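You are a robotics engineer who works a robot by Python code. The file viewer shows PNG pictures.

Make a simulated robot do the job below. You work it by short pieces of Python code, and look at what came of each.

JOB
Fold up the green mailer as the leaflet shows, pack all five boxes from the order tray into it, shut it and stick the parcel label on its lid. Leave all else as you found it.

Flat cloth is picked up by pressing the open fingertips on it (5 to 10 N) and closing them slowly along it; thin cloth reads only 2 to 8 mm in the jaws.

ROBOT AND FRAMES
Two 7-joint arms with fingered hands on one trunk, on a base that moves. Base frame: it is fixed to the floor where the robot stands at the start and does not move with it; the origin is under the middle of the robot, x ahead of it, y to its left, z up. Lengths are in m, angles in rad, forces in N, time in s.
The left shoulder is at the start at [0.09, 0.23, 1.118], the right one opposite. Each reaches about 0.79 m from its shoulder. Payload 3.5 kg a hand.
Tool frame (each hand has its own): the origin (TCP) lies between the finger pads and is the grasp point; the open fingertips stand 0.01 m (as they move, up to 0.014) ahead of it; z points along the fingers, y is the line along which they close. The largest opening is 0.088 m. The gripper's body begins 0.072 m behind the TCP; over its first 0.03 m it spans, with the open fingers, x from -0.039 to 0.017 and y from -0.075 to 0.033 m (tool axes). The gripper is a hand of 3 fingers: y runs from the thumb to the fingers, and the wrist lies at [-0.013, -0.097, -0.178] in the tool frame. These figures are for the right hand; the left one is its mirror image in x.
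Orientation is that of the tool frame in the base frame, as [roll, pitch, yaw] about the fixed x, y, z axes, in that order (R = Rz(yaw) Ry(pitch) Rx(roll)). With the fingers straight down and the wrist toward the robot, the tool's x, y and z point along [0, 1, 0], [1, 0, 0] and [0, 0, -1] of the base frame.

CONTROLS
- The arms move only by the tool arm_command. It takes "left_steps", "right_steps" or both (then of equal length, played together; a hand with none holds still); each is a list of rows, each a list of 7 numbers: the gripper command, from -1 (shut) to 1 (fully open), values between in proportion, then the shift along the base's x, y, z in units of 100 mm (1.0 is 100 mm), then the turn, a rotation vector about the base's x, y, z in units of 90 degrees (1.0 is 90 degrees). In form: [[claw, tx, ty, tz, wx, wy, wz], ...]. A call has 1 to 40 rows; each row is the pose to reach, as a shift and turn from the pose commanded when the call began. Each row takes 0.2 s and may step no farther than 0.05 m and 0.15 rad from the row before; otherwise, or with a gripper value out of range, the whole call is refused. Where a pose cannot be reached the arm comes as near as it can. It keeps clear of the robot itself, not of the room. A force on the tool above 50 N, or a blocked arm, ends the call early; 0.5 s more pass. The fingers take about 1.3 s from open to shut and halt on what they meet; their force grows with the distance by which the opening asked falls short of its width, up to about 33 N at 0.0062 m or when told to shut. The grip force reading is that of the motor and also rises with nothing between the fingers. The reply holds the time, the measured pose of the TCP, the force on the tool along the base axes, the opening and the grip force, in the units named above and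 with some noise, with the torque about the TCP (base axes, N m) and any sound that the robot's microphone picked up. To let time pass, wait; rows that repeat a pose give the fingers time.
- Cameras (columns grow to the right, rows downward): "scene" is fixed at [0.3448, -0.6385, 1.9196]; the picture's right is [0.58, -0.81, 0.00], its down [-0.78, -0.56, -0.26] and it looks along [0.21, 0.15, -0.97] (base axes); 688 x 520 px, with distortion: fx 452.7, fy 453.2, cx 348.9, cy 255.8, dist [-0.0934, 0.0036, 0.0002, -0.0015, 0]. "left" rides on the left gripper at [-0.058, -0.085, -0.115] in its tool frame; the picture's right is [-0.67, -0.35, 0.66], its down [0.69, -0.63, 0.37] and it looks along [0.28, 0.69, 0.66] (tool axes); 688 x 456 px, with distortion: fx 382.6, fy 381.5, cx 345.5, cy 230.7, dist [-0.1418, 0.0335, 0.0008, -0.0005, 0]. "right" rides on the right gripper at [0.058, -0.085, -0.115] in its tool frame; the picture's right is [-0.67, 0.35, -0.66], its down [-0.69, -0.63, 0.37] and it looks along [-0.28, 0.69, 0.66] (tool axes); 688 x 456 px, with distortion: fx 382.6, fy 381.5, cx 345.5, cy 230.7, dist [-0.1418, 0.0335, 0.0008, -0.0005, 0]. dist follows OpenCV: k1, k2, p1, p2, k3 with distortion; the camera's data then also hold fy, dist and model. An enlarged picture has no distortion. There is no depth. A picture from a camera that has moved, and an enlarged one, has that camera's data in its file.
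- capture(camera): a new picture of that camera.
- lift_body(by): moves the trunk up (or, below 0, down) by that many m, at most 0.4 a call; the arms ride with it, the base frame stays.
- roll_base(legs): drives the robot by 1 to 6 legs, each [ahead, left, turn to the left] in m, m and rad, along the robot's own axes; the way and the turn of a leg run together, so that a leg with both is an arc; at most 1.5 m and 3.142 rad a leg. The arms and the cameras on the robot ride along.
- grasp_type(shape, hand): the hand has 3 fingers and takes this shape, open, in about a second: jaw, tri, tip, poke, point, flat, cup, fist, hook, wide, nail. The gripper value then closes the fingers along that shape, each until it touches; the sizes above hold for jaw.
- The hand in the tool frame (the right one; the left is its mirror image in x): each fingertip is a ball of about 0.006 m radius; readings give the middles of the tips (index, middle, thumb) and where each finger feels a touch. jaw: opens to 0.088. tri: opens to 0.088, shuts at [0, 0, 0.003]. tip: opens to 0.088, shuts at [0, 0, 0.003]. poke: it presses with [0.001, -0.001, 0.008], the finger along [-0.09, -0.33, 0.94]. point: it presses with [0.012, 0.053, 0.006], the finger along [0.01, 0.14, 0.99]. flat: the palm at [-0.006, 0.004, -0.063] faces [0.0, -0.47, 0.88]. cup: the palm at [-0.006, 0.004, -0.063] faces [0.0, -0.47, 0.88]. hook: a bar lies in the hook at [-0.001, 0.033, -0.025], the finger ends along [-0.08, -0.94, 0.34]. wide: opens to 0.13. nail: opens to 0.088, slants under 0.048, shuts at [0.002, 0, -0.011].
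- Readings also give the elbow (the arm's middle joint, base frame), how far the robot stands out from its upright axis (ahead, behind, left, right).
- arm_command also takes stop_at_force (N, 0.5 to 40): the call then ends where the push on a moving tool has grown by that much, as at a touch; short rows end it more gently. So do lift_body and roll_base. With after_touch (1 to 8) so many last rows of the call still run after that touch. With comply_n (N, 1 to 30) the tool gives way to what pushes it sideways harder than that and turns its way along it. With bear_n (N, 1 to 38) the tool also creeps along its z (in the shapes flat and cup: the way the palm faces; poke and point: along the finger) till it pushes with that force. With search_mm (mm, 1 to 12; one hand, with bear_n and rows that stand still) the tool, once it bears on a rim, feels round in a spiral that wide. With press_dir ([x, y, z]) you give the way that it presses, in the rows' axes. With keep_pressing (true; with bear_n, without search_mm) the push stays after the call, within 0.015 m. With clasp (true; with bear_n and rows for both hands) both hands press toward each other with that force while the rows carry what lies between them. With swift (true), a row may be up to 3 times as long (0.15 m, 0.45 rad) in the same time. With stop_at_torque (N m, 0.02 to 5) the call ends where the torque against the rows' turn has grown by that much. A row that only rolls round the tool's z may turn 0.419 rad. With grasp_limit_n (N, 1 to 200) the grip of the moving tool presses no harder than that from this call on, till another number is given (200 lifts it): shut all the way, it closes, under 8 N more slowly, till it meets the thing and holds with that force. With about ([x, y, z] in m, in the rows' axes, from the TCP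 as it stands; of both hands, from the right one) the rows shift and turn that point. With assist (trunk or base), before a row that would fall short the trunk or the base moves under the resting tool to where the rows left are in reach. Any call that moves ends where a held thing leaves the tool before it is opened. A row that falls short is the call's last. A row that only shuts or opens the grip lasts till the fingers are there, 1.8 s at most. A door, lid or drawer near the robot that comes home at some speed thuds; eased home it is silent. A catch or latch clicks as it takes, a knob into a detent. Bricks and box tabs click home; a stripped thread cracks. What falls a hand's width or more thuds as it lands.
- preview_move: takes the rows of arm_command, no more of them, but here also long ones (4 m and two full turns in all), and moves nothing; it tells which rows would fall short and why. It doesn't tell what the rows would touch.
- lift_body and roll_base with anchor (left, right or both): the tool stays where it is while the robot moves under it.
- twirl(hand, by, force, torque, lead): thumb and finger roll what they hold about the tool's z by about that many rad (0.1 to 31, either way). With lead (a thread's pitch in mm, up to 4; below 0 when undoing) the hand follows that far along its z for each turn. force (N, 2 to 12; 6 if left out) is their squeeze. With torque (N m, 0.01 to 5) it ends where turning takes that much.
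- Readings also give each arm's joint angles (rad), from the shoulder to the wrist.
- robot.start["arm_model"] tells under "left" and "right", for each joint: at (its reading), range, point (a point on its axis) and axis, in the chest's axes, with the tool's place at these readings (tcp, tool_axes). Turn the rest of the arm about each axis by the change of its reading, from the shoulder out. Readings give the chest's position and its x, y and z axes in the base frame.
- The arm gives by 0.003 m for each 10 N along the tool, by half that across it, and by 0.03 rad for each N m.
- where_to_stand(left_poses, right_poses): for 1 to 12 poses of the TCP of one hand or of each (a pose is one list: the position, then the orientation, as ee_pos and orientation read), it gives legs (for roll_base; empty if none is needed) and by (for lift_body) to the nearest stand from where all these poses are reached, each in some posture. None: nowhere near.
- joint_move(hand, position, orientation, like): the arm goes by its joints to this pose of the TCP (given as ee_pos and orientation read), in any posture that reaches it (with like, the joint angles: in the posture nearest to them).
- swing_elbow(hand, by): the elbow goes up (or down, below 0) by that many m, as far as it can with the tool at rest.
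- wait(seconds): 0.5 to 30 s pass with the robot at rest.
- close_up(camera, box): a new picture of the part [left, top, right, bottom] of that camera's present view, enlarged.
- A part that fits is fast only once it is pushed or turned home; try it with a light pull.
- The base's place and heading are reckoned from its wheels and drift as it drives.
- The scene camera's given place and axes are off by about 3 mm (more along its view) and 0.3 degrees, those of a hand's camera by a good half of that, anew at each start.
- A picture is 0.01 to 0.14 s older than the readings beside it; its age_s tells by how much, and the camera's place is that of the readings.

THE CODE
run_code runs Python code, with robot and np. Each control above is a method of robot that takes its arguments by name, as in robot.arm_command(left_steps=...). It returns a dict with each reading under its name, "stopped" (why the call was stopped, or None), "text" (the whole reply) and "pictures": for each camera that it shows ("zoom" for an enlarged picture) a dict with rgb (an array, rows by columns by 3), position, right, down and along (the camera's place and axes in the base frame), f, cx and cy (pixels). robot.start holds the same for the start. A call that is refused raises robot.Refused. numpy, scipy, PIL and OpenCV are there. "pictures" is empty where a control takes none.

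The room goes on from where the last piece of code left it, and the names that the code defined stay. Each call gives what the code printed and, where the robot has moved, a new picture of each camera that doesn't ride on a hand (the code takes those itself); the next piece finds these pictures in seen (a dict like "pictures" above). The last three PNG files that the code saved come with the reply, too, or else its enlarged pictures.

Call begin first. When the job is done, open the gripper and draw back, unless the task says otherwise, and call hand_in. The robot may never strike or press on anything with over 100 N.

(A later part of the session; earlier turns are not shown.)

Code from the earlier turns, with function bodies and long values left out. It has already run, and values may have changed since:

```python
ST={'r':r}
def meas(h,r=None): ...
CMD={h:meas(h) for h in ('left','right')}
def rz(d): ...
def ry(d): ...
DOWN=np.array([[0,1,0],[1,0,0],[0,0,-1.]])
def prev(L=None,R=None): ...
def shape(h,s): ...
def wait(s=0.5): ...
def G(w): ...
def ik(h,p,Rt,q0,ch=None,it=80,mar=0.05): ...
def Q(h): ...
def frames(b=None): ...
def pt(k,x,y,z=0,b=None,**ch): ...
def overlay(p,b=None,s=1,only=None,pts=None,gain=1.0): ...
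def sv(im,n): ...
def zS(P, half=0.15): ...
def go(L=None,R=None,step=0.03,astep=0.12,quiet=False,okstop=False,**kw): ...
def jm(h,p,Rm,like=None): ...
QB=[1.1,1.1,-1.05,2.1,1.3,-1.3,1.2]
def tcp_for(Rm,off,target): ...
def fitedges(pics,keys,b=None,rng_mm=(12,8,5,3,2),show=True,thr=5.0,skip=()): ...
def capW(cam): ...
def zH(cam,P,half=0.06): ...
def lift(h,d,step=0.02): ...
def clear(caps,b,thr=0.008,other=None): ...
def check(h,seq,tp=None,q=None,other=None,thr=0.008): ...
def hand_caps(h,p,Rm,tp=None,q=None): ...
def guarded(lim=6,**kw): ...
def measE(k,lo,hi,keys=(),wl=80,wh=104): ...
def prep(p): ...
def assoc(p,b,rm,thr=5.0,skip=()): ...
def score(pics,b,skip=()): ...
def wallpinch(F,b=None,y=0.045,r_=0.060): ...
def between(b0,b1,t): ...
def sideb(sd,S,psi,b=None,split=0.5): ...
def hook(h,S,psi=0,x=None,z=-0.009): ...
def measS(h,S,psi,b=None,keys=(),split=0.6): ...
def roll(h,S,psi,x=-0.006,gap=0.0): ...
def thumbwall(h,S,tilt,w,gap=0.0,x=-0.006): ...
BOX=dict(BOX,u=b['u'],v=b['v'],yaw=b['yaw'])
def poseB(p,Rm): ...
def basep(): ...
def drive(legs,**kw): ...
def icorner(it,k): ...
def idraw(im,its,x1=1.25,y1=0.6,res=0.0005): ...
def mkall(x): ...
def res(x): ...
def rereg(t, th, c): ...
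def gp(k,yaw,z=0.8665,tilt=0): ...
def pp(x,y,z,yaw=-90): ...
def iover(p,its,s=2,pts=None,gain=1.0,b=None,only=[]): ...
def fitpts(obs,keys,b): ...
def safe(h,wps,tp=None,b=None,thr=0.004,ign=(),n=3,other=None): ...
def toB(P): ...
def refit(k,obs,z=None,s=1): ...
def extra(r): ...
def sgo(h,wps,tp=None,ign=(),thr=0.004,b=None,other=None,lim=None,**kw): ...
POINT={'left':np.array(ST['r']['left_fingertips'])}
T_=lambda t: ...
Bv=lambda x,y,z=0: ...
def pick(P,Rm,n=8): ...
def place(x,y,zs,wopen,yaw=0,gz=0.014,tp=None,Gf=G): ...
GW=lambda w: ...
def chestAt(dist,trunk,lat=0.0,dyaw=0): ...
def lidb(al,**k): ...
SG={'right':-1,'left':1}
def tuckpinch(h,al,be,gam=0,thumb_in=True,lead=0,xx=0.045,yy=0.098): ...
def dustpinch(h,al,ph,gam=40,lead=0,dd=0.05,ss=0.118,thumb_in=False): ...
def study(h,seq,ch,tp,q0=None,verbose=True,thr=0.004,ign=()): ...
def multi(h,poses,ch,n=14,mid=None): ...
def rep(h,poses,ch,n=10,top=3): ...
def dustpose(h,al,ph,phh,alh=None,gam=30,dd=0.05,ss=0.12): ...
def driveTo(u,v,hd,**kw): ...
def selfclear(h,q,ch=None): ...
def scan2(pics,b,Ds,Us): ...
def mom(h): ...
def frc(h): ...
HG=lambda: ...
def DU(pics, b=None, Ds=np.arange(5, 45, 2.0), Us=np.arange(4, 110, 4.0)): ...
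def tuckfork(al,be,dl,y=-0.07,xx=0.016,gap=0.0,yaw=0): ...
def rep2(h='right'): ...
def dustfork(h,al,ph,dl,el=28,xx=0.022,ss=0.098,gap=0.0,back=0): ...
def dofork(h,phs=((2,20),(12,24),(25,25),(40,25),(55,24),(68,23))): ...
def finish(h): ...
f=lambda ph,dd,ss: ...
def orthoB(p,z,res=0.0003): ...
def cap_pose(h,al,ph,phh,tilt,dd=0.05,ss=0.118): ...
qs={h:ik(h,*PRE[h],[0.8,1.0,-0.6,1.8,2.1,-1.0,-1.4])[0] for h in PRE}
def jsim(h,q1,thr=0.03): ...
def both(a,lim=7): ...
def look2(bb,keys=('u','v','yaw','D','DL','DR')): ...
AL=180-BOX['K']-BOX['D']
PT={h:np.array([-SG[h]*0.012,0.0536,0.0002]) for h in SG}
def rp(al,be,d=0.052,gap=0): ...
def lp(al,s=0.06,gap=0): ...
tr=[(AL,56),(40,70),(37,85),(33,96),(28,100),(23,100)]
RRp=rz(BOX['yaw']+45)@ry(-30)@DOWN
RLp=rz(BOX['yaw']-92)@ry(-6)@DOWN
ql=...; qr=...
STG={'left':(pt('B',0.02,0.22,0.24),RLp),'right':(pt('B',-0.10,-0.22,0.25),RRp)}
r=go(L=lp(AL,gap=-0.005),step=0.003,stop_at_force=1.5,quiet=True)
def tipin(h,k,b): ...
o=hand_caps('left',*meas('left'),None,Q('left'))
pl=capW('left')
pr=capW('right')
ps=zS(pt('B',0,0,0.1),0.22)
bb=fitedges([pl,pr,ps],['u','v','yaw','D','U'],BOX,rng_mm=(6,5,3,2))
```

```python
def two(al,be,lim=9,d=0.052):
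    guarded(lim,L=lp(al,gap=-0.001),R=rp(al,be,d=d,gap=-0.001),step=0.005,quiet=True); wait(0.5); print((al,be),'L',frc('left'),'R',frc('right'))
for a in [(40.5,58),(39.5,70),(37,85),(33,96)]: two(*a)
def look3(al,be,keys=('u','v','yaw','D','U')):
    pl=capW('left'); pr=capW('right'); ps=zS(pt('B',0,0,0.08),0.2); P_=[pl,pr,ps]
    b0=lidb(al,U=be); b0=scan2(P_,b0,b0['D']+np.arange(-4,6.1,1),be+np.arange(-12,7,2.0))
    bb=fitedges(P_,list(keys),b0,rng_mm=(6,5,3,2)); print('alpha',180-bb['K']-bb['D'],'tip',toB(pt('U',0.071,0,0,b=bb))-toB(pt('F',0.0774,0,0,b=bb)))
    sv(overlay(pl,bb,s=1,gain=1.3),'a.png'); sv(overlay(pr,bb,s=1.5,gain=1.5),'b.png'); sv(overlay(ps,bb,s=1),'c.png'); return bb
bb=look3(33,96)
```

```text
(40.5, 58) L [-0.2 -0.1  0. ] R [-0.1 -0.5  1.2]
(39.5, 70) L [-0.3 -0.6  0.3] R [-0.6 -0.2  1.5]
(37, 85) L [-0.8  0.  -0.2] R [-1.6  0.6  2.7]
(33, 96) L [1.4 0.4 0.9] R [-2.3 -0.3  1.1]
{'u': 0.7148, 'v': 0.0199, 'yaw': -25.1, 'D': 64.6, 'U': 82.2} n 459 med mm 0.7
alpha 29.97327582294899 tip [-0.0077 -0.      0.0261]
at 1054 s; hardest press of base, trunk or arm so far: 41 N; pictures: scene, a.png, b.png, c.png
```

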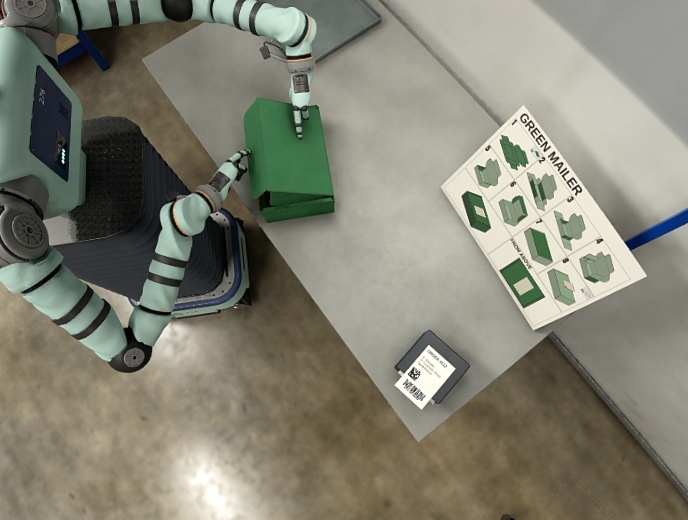

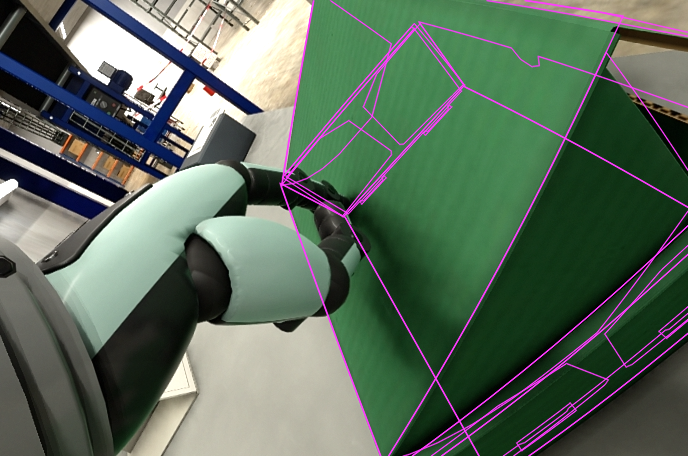

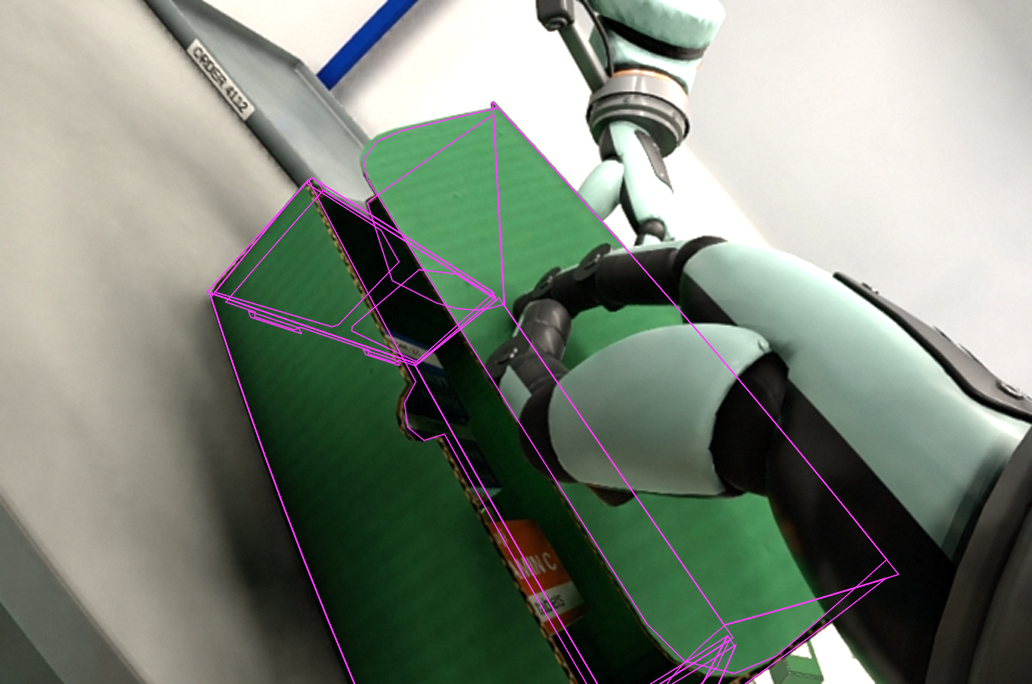

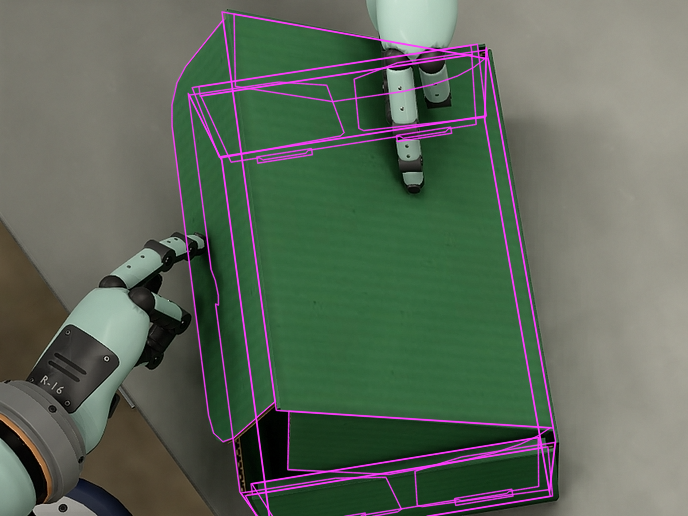

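```python
BOX.update(bb); AL=180-BOX['K']-BOX['D']
print('tips',tipin('left','D',BOX),tipin('right','U',BOX))
nD=-frames(BOX)['D'][:3,2]
lift('left',nD*0.008)
RLp=rz(BOX['yaw']-88)@ry(-6)@DOWN
def lp(al,s=0.06,gap=0): return (tcp_for(RLp,PT['left'],pt('D',s,0.005,-0.008-gap,b=lidb(al))),RLp)
sgo('left',[lp(AL,0.024,0.006)],tp=POINT['left'],thr=0.003,quiet=True)
r=go(L=lp(AL,0.024,-0.007),step=0.002,stop_at_force=4.5,quiet=True); wait(0.5); print(frc('left'),frc('right'),tipin('left','D',BOX))
if np.linalg.norm(frc('left'))<3.5:
    go(L=(CMD['left'][0]-nD*0.0012,None),quiet=True); wait(0.5); print(frc('left'),frc('right'),tipin('left','D',BOX))
bb=look3(AL,82)
```

```text
tips [ 0.0661  0.0252 -0.0056] [ 0.048  -0.0024 -0.0066]
  >> stopped in row 7 (left hand): the force on the tool changed by as much as was asked; the commanded pose now lies on the row's line, as far along as the tool got
[0.9 0.7 1.7] [-1.9  0.9  0.8] [ 0.0233  0.0048 -0.0078]
[1.6 1.1 3.4] [-1.9 -0.6  0.7] [ 0.0229  0.0049 -0.0072]
{'u': 0.7167, 'v': 0.0187, 'yaw': -26.1, 'D': 65.0, 'U': 77.7} n 377 med mm 0.32
alpha 29.538858531363445 tip [-0.0122  0.0002  0.0282]
at 1060 s; hardest press of base, trunk or arm so far: 41 N; pictures: scene, a.png, b.png, c.png
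```

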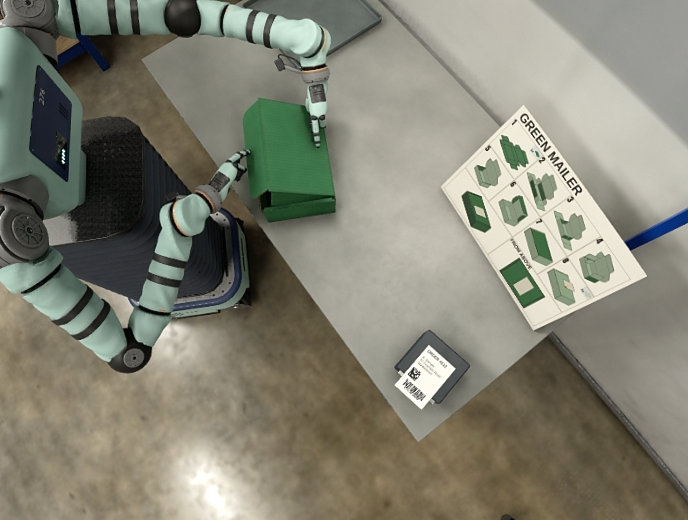

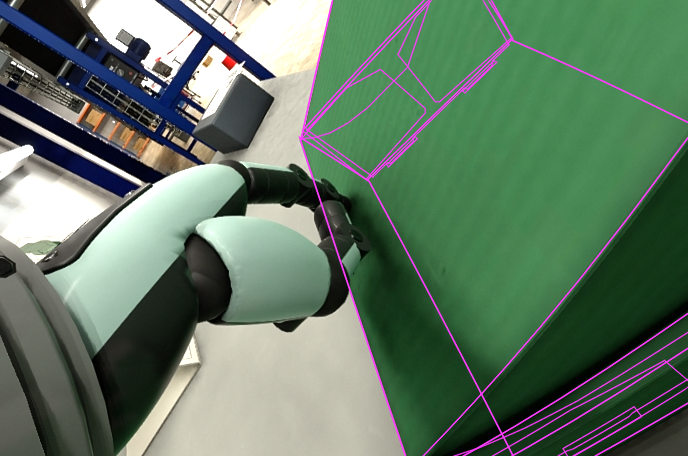

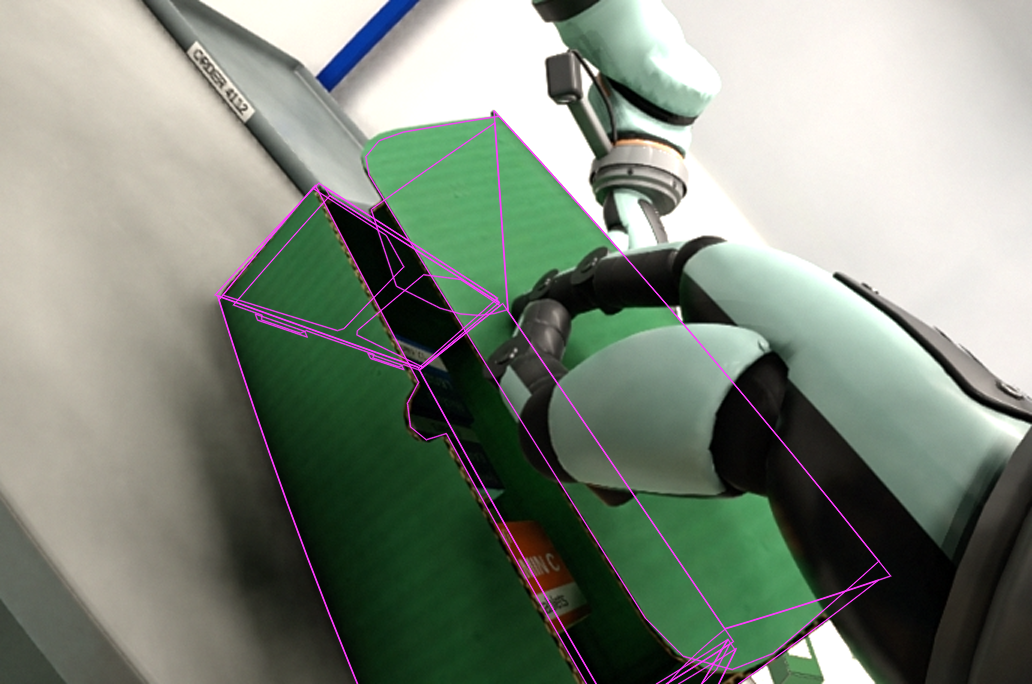

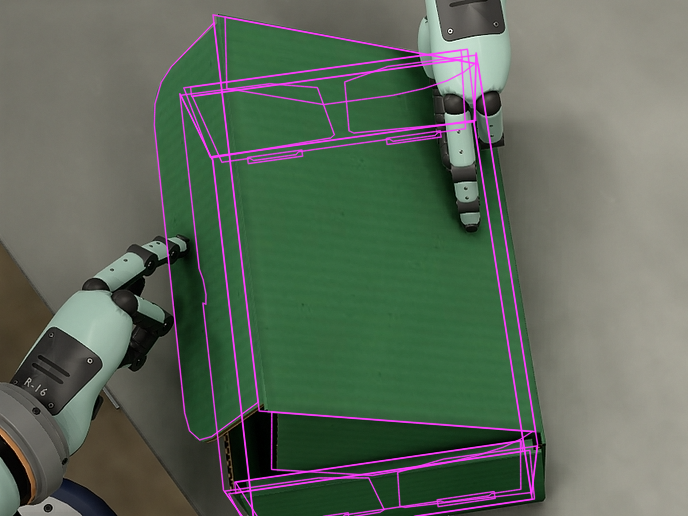

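```python
BOX.update(bb); AL=180-BOX['K']-BOX['D']
go(L=(CMD['left'][0]-nD*0.0007,None),quiet=True)
for be in (86,94,102):
    guarded(8,R=rp(AL-0.5,be,d=0.049,gap=-0.0015),step=0.003,quiet=True); wait(0.5); print(be,frc('left'),frc('right'))
bb=look3(AL,98)
```

```text
86 [1.1 1.7 3. ] [-2.7 -0.8  0.6]
94 [ 2.5 -0.5  3.3] [-3.1  0.5  1.5]
102 [ 2.  -1.   2.7] [-3.9  1.4  0.2]
{'u': 0.7194, 'v': 0.0172, 'yaw': -25.8, 'D': 66.6, 'U': 93.1} n 460 med mm 0.73
alpha 27.952178363225798 tip [0.0032 0.     0.0127]
at 1065 s; hardest press of base, trunk or arm so far: 41 N; pictures: scene, a.png, b.png, c.png
```

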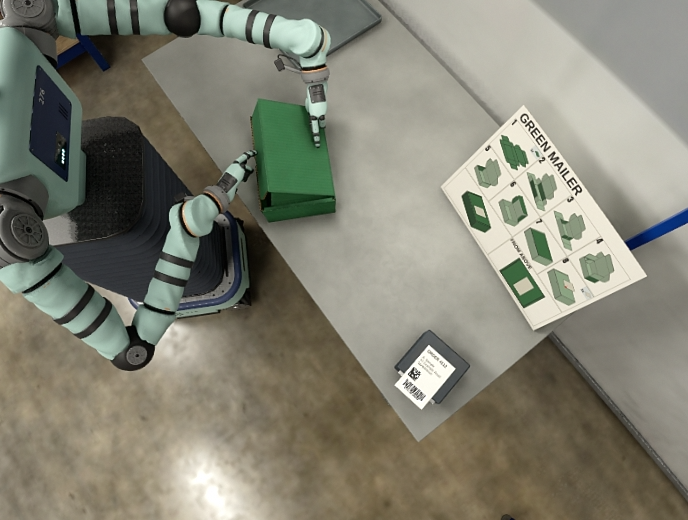

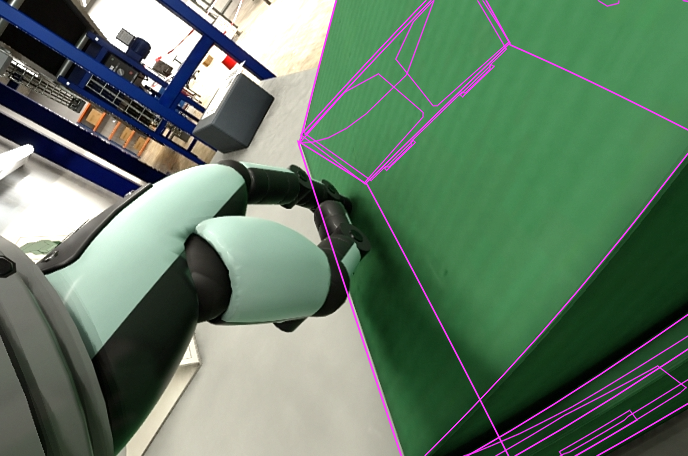

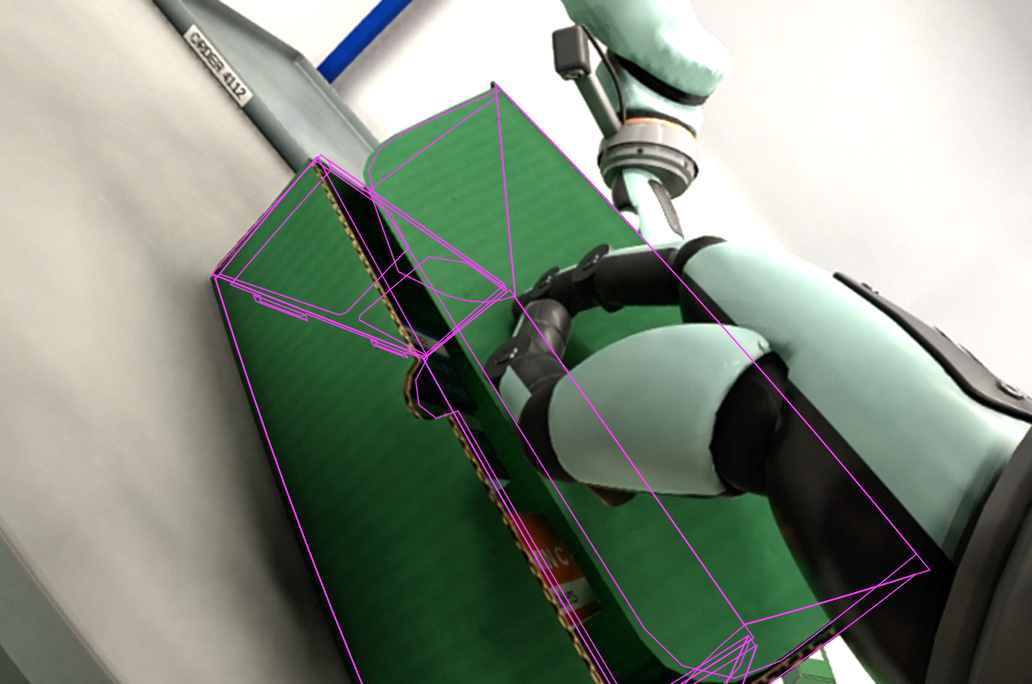

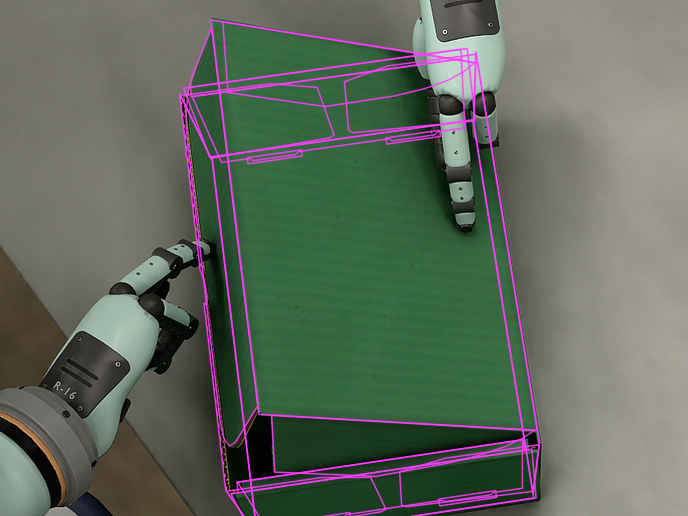

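```python
L0=CMD['left']; R0=CMD['right']; a0=28.0; print(toB(R0[0]+R0[1]@PT['right']))
def Lto(al,extra_=0): 
    dlt=lp(al,0.024)[0]-lp(a0,0.024)[0]; return (L0[0]+dlt-nD*extra_,L0[1])
guarded(8,R=(R0[0]+Bv(0.002,0,0),R0[1]),quiet=True)
for al,dz,ex_ in [(25,-0.008,0.0007),(22,-0.016,0.0012)]:
    guarded(9,L=Lto(al,ex_),R=(R0[0]+Bv(0.0005,0,dz),R0[1]),step=0.002,quiet=True); wait(0.5); print(al,frc('left'),frc('right'))
bb=look3(22,100)
```

```text
[-0.0739  0.      0.1122]
25 [2.8 0.3 2.4] [-3.6  0.   0.7]
22 [3.  0.5 3.3] [-2.7  1.   1.2]
{'u': 0.7188, 'v': 0.0174, 'yaw': -25.7, 'D': 71.5, 'U': 92.5} n 492 med mm 0.65
alpha 23.038748461451874 tip [ 0.0021  0.     -0.0021]
at 1070 s; hardest press of base, trunk or arm so far: 41 N; pictures: scene, a.png, b.png, c.png
```

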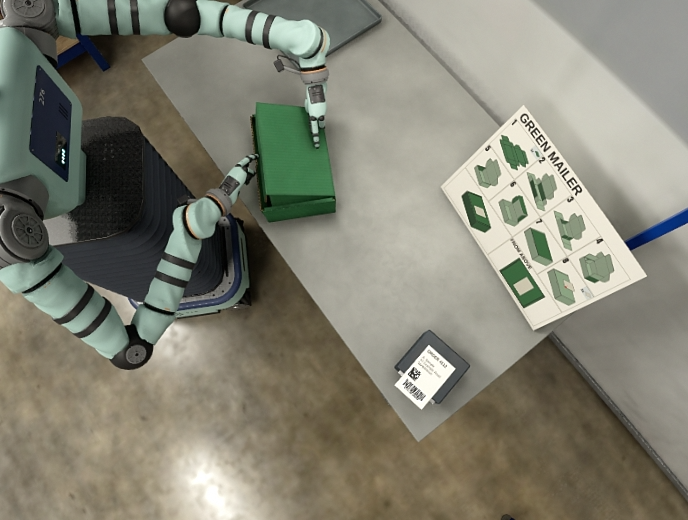

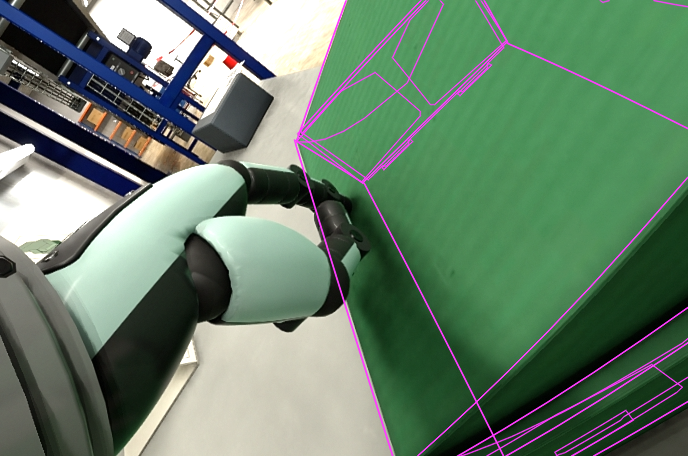

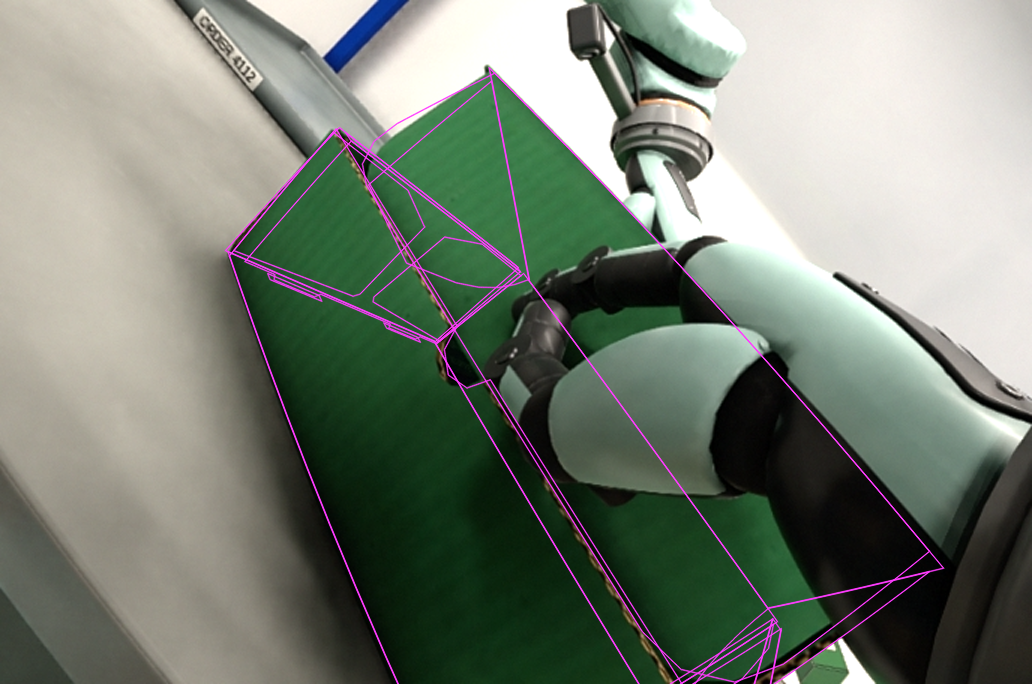

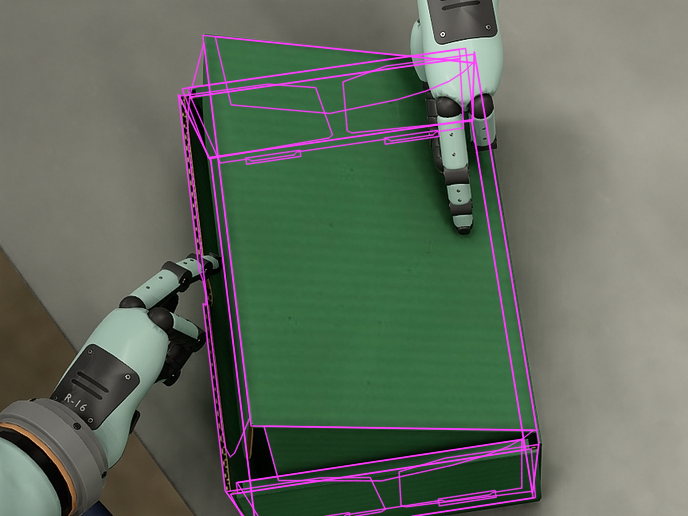

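```python
for al,dz,dx,ex_ in [(19.5,-0.021,-0.001,0.0018),(16,-0.022,-0.003,0.003)]:
    guarded(12,L=Lto(al,ex_),R=(R0[0]+Bv(dx,0,dz),R0[1]),step=0.002,quiet=True); wait(0.5); print(al,frc('left'),frc('right'))
guarded(6,R=[(CMD['right'][0]+Bv(-0.012,0,0.002),R0[1]),(CMD['right'][0]+Bv(-0.035,0,0.03),R0[1])],step=0.004,quiet=True); wait(0.5); print(frc('left'),frc('right'))
BOX.update(u=0.7180,v=0.0178,yaw=-25.8)
bb=look3(17,92)
```

```text
19.5 [3.7 1.2 5.9] [-2.3  0.5  0.6]
16 [4.1 1.5 8. ] [-3.5 -0.6 -0.9]
[1.7 1.9 9.2] [ 0.3 -0.7 -0.1]
{'u': 0.7164, 'v': 0.0181, 'yaw': -26.1, 'D': 73.9, 'U': 93.2} n 469 med mm 0.56
alpha 20.642194048881322 tip [ 0.0032 -0.     -0.0097]
at 1076 s; hardest press of base, trunk or arm so far: 41 N; pictures: scene, a.png, b.png, c.png
```

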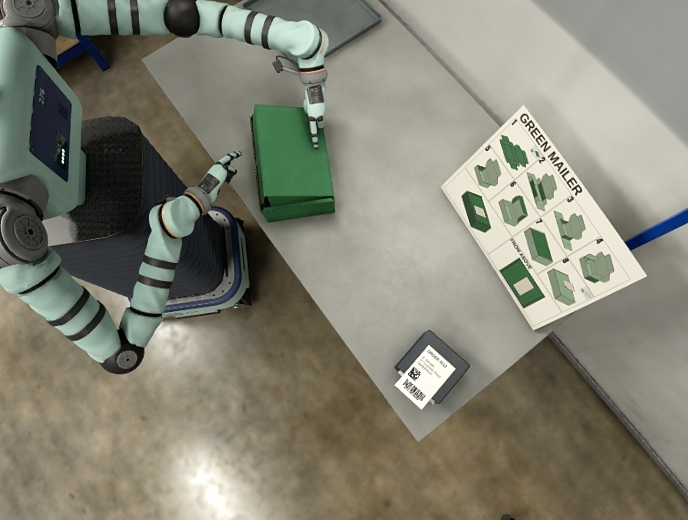

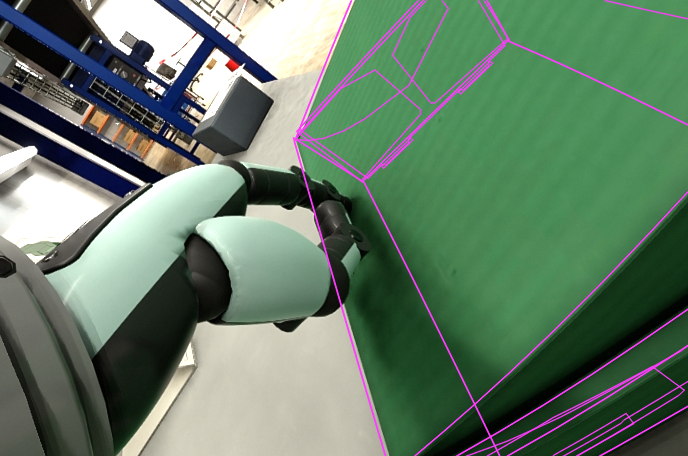

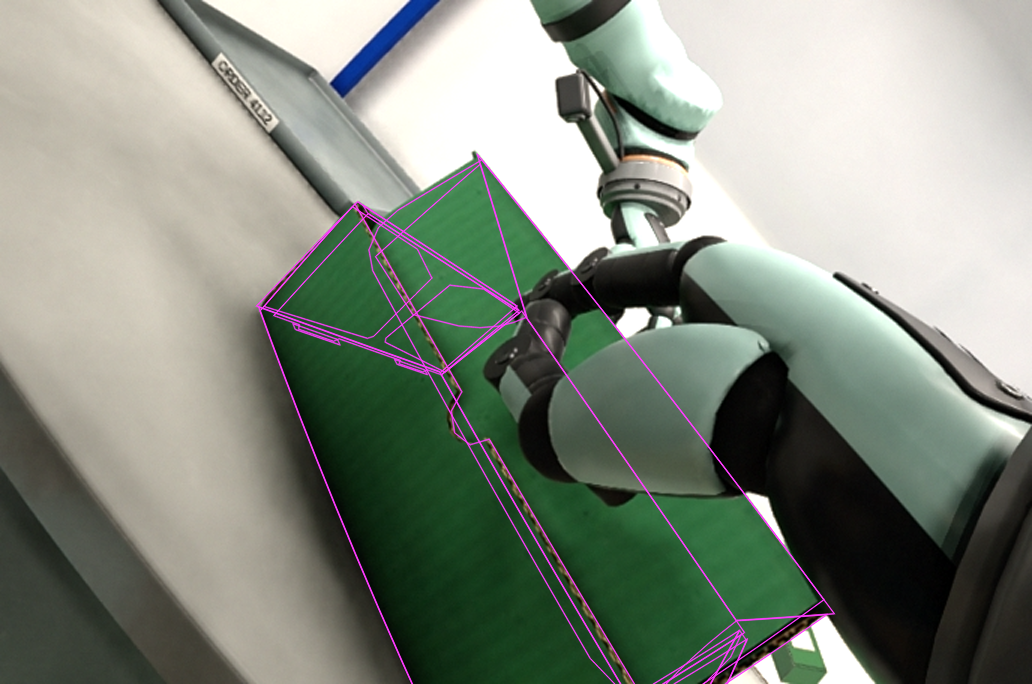

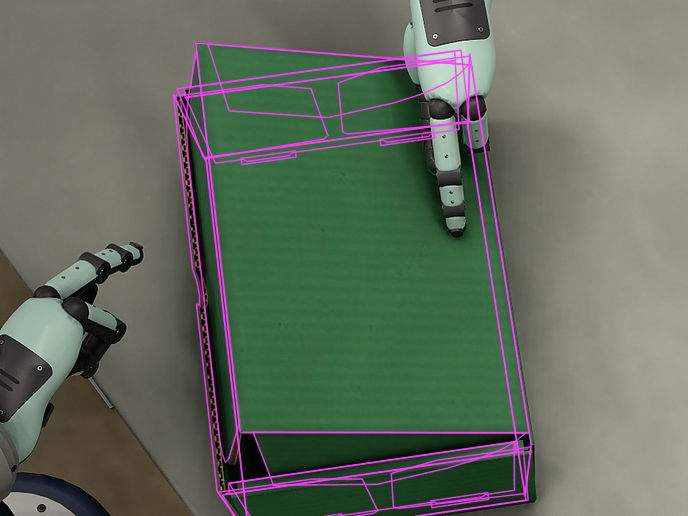

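```python
BOX.update(bb); AL=180-BOX['K']-BOX['D']
RRq=rz(BOX['yaw']+50)@ry(-15)@DOWN
def rl(al,s=0.146,gap=0,y=-0.0): return (tcp_for(RRq,PT['right'],pt('D',s,y,-0.007-gap,b=lidb(al))),RRq)
o=hand_caps('left',*meas('left'),None,Q('left'))
sgo('right',[(CMD['right'][0]+[0,0,0.05],CMD['right'][1]),rl(AL,gap=0.025),rl(AL,gap=0.005)],tp=POINT['right'],thr=0.003,other=o,quiet=True)
for al in (17,12,7,3,0.5):
    r=go(R=rl(al),step=0.004,stop_at_force=8,quiet=True); wait(0.5); print(al,frc('right'),frc('left'),r['stopped'])
    if r['stopped']: break
lift('left',0.03)
bb=look3(1,86)
```

```text
unsafe 8 [0.636 0.005 0.98 ] [ 0.8  0.8 -0.8  2.1  1.1 -1.   0.7] 0.0 {'f0d-D': 3}
Traceback (most recent call last):
  File "code178", line 5, in <module>
    sgo('right',[(CMD['right'][0]+[0,0,0.05],CMD['right'][1]),rl(AL,gap=0.025),rl(AL,gap=0.005)],tp=POINT['right'],thr=0.003,other=o,quiet=True)
    ~~~^^^^^^^^^^^^^^^^^^^^^^^^^^^^^^^^^^^^^^^^^^^^^^^^^^^^^^^^^^^^^^^^^^^^^^^^^^^^^^^^^^^^^^^^^^^^^^^^^^^^^^^^^^^^^^^^^^^^^^^^^^^^^^^^^^^^^^^^^
  File "code120", line 7, in sgo
    if not safe(h,wps,tp,b,thr,ign,other=other): raise Halt('unsafe')
                                                 ^^^^^^^^^^^^^^^^^^^^
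Halt: unsafe
at 1076 s; hardest press of base, trunk or arm so far: 41 N; pictures: none, as the robot has not moved
```

```python
sgo('right',[(CMD['right'][0]+[0,0,0.05],CMD['right'][1]),rl(AL,gap=0.025),rl(AL,gap=0.007)],tp=POINT['right'],thr=0.003,other=o,quiet=True)
for al in (17,12,7,3,0.5):
    r=go(R=rl(al),step=0.004,stop_at_force=8,quiet=True); wait(0.5); print(al,frc('right'),frc('left'),r['stopped'])
    if r['stopped']: break
lift('left',0.03)
bb=look3(1,86)
```

```text
17 [ 0.9 -1.1  1. ] [ 0.8 -0.6  6.9] None
12 [0.4 0.1 2.3] [ 1.2 -1.6  4.4] None
7 [-0.4 -0.3  2.1] [-0.6  0.4  0.1] None
3 [0.  0.8 1.5] [-0.  -1.   0.1] None
0.5 [-1.  -0.3  2.2] [ 0.6 -0.  -0.1] None
{'u': 0.715, 'v': 0.0188, 'yaw': -26.1, 'D': 93.3, 'U': 83.9} n 649 med mm 0.67
alpha 1.312430688092121 tip [ 0.0047 -0.     -0.0663]
at 1088 s; hardest press of base, trunk or arm so far: 41 N; pictures: scene, a.png, b.png, c.png
```

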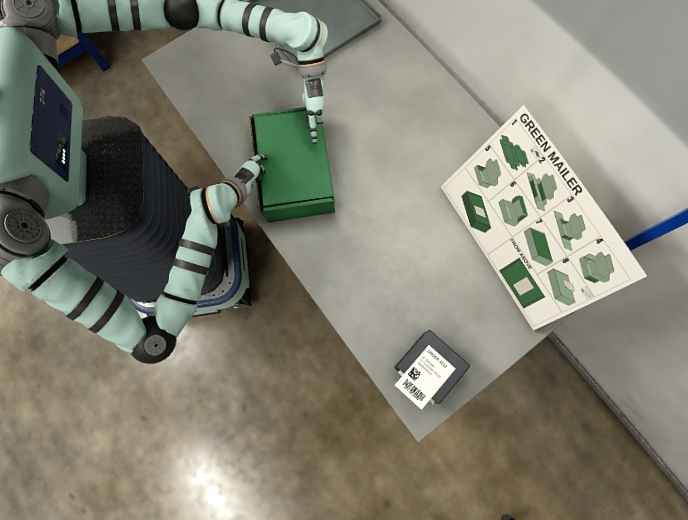

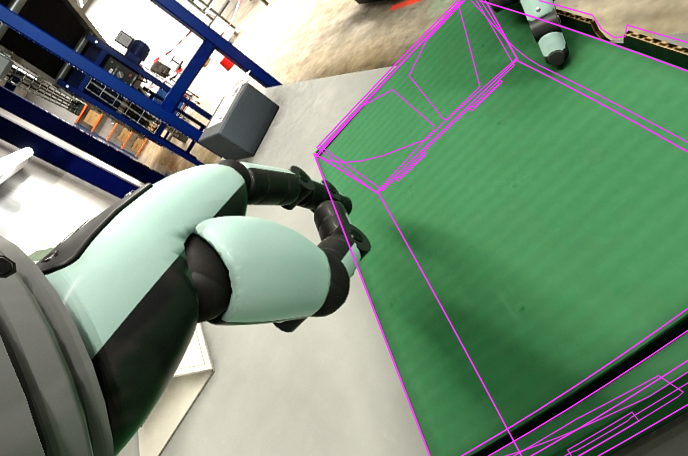

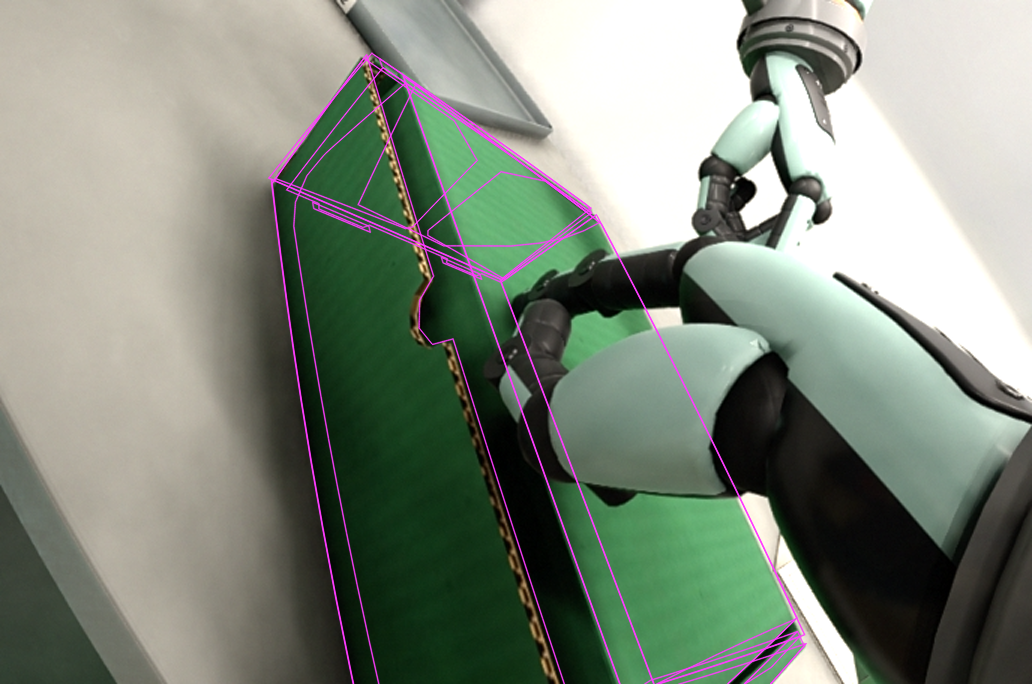

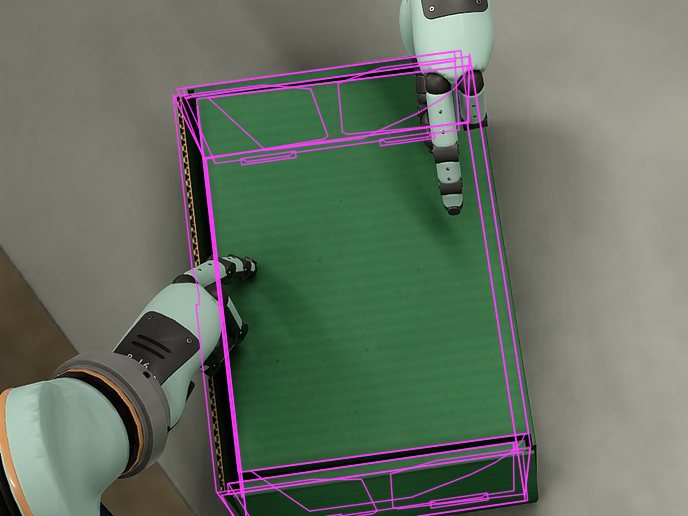

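```python
for al in (-1,-2.3):
    r=go(R=rl(al),step=0.002,stop_at_force=4,quiet=True); wait(0.5); print(al,frc('right'),r['stopped'])
    if r['stopped']: break
wait(6); print(frc('right'))
for dz in (0.004,0.004,0.006):
    go(R=(CMD['right'][0]+[0,0,dz],RRq),step=0.002,quiet=True); wait(0.5); print(dz,frc('right'),[l for l in ST['r']['text'].split('\n') if l.startswith('right_touch')])
go(R=(CMD['right'][0]+Bv(-0.04,-0.04,0.04),RRq),L=(pt('B',0.03,0.20,0.17),RLp)); wait(3)
bb=look3(1,85,('u','v','yaw','K','F','D'))
```

```text
-1 [0.5 0.2 1.4] None
-2.3 [-0.1  1.   1.4] None
[ 0.4 -0.   0. ]
0.004 [ 0.6 -0.  -0.4] []
0.004 [0. 0. 0.] []
0.006 [0.  0.4 0.1] []
L p=[0.8333 0.1854 1.024 ] d=[2.1 0.8 1. ] z=[-0.04 -0.1  -0.99] y=[-0.39 -0.92  0.1 ] F=[ 0.3 -0.3 -0.1] w=0.0 gf=0.1 q=[ 1.1  0.9 -0.7  1.2  2.4 -1.6 -0.6] 
R p=[ 0.568  -0.0043  0.9745] d=[-1.8  3.1  2.4] z=[ 0.24  0.11 -0.96] y=[0.88 0.39 0.26] F=[ 0.5 -0.8  0.7] w=0.0805 gf=0.0 q=[ 0.6  1.  -0.8  2.3  1.  -1.   0.7] 
{'u': 0.7185, 'v': 0.0167, 'yaw': -26.1, 'K': 88.6, 'F': 85.8, 'D': 93.5} n 923 med mm 0.86
alpha -2.084401642217557 tip [ 0.0002 -0.     -0.0754]
at 1105 s; hardest press of base, trunk or arm so far: 41 N; pictures: scene, a.png, b.png, c.png
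```

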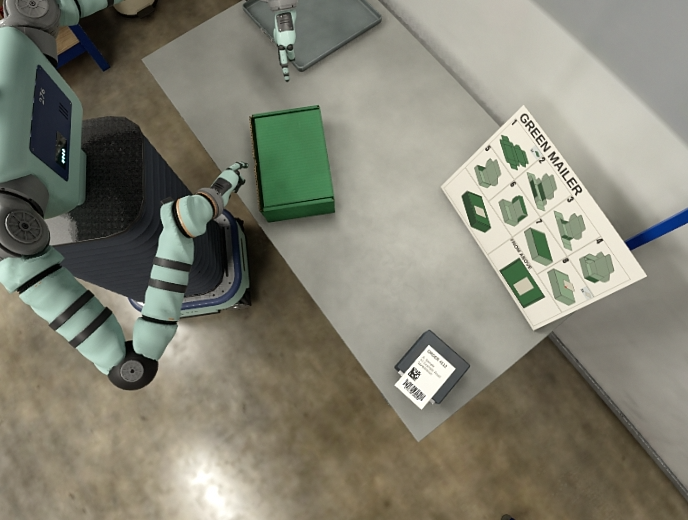

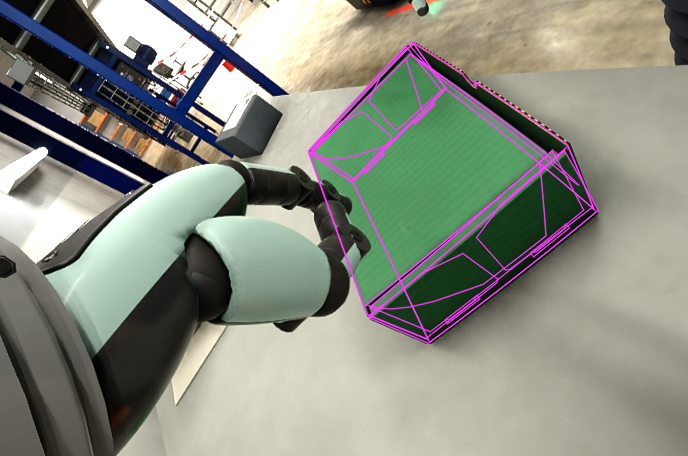

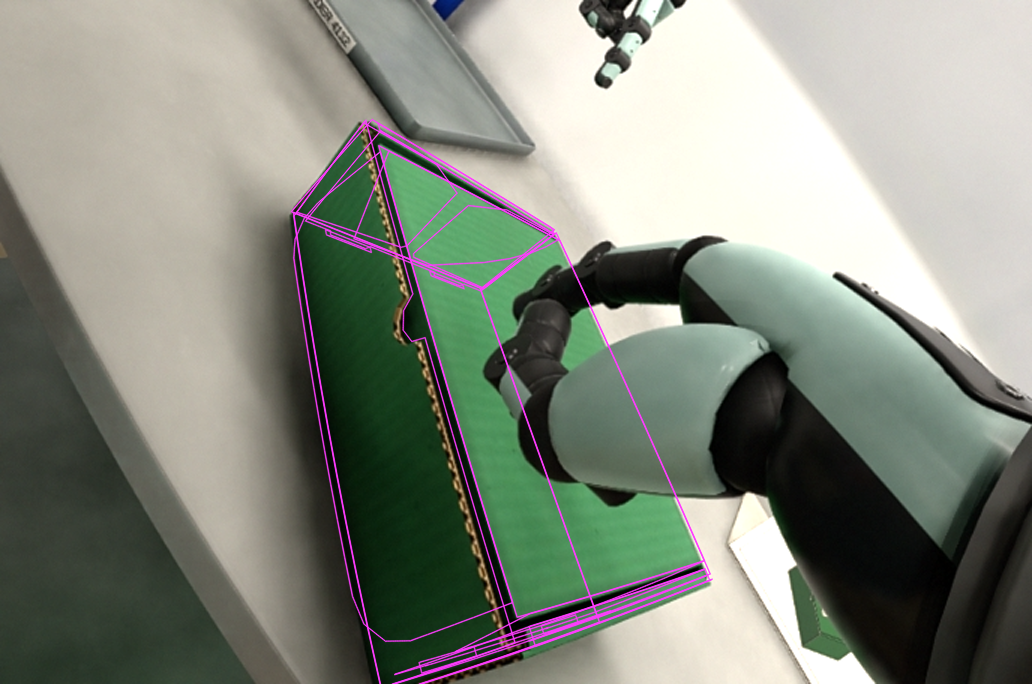

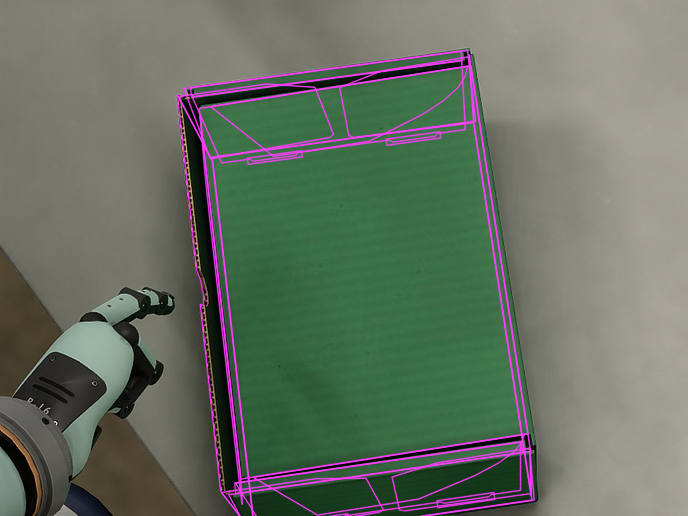

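```python
BOX.update(u=0.7175,v=0.0172,yaw=-26.1,K=87.0,F=86.0,D=95.0,U=85.0)
ps=zS([0.69,-0.60,0.93],0.1); sv(overlay(ps,only=[],s=2),'a.png')
pz=zH('left',[0.69,-0.60,0.92],0.1); sv(overlay(pz,only=[],s=2,gain=1.2),'b.png')
```

```text
at 1105 s; hardest press of base, trunk or arm so far: 41 N; pictures: a.png, b.png
```

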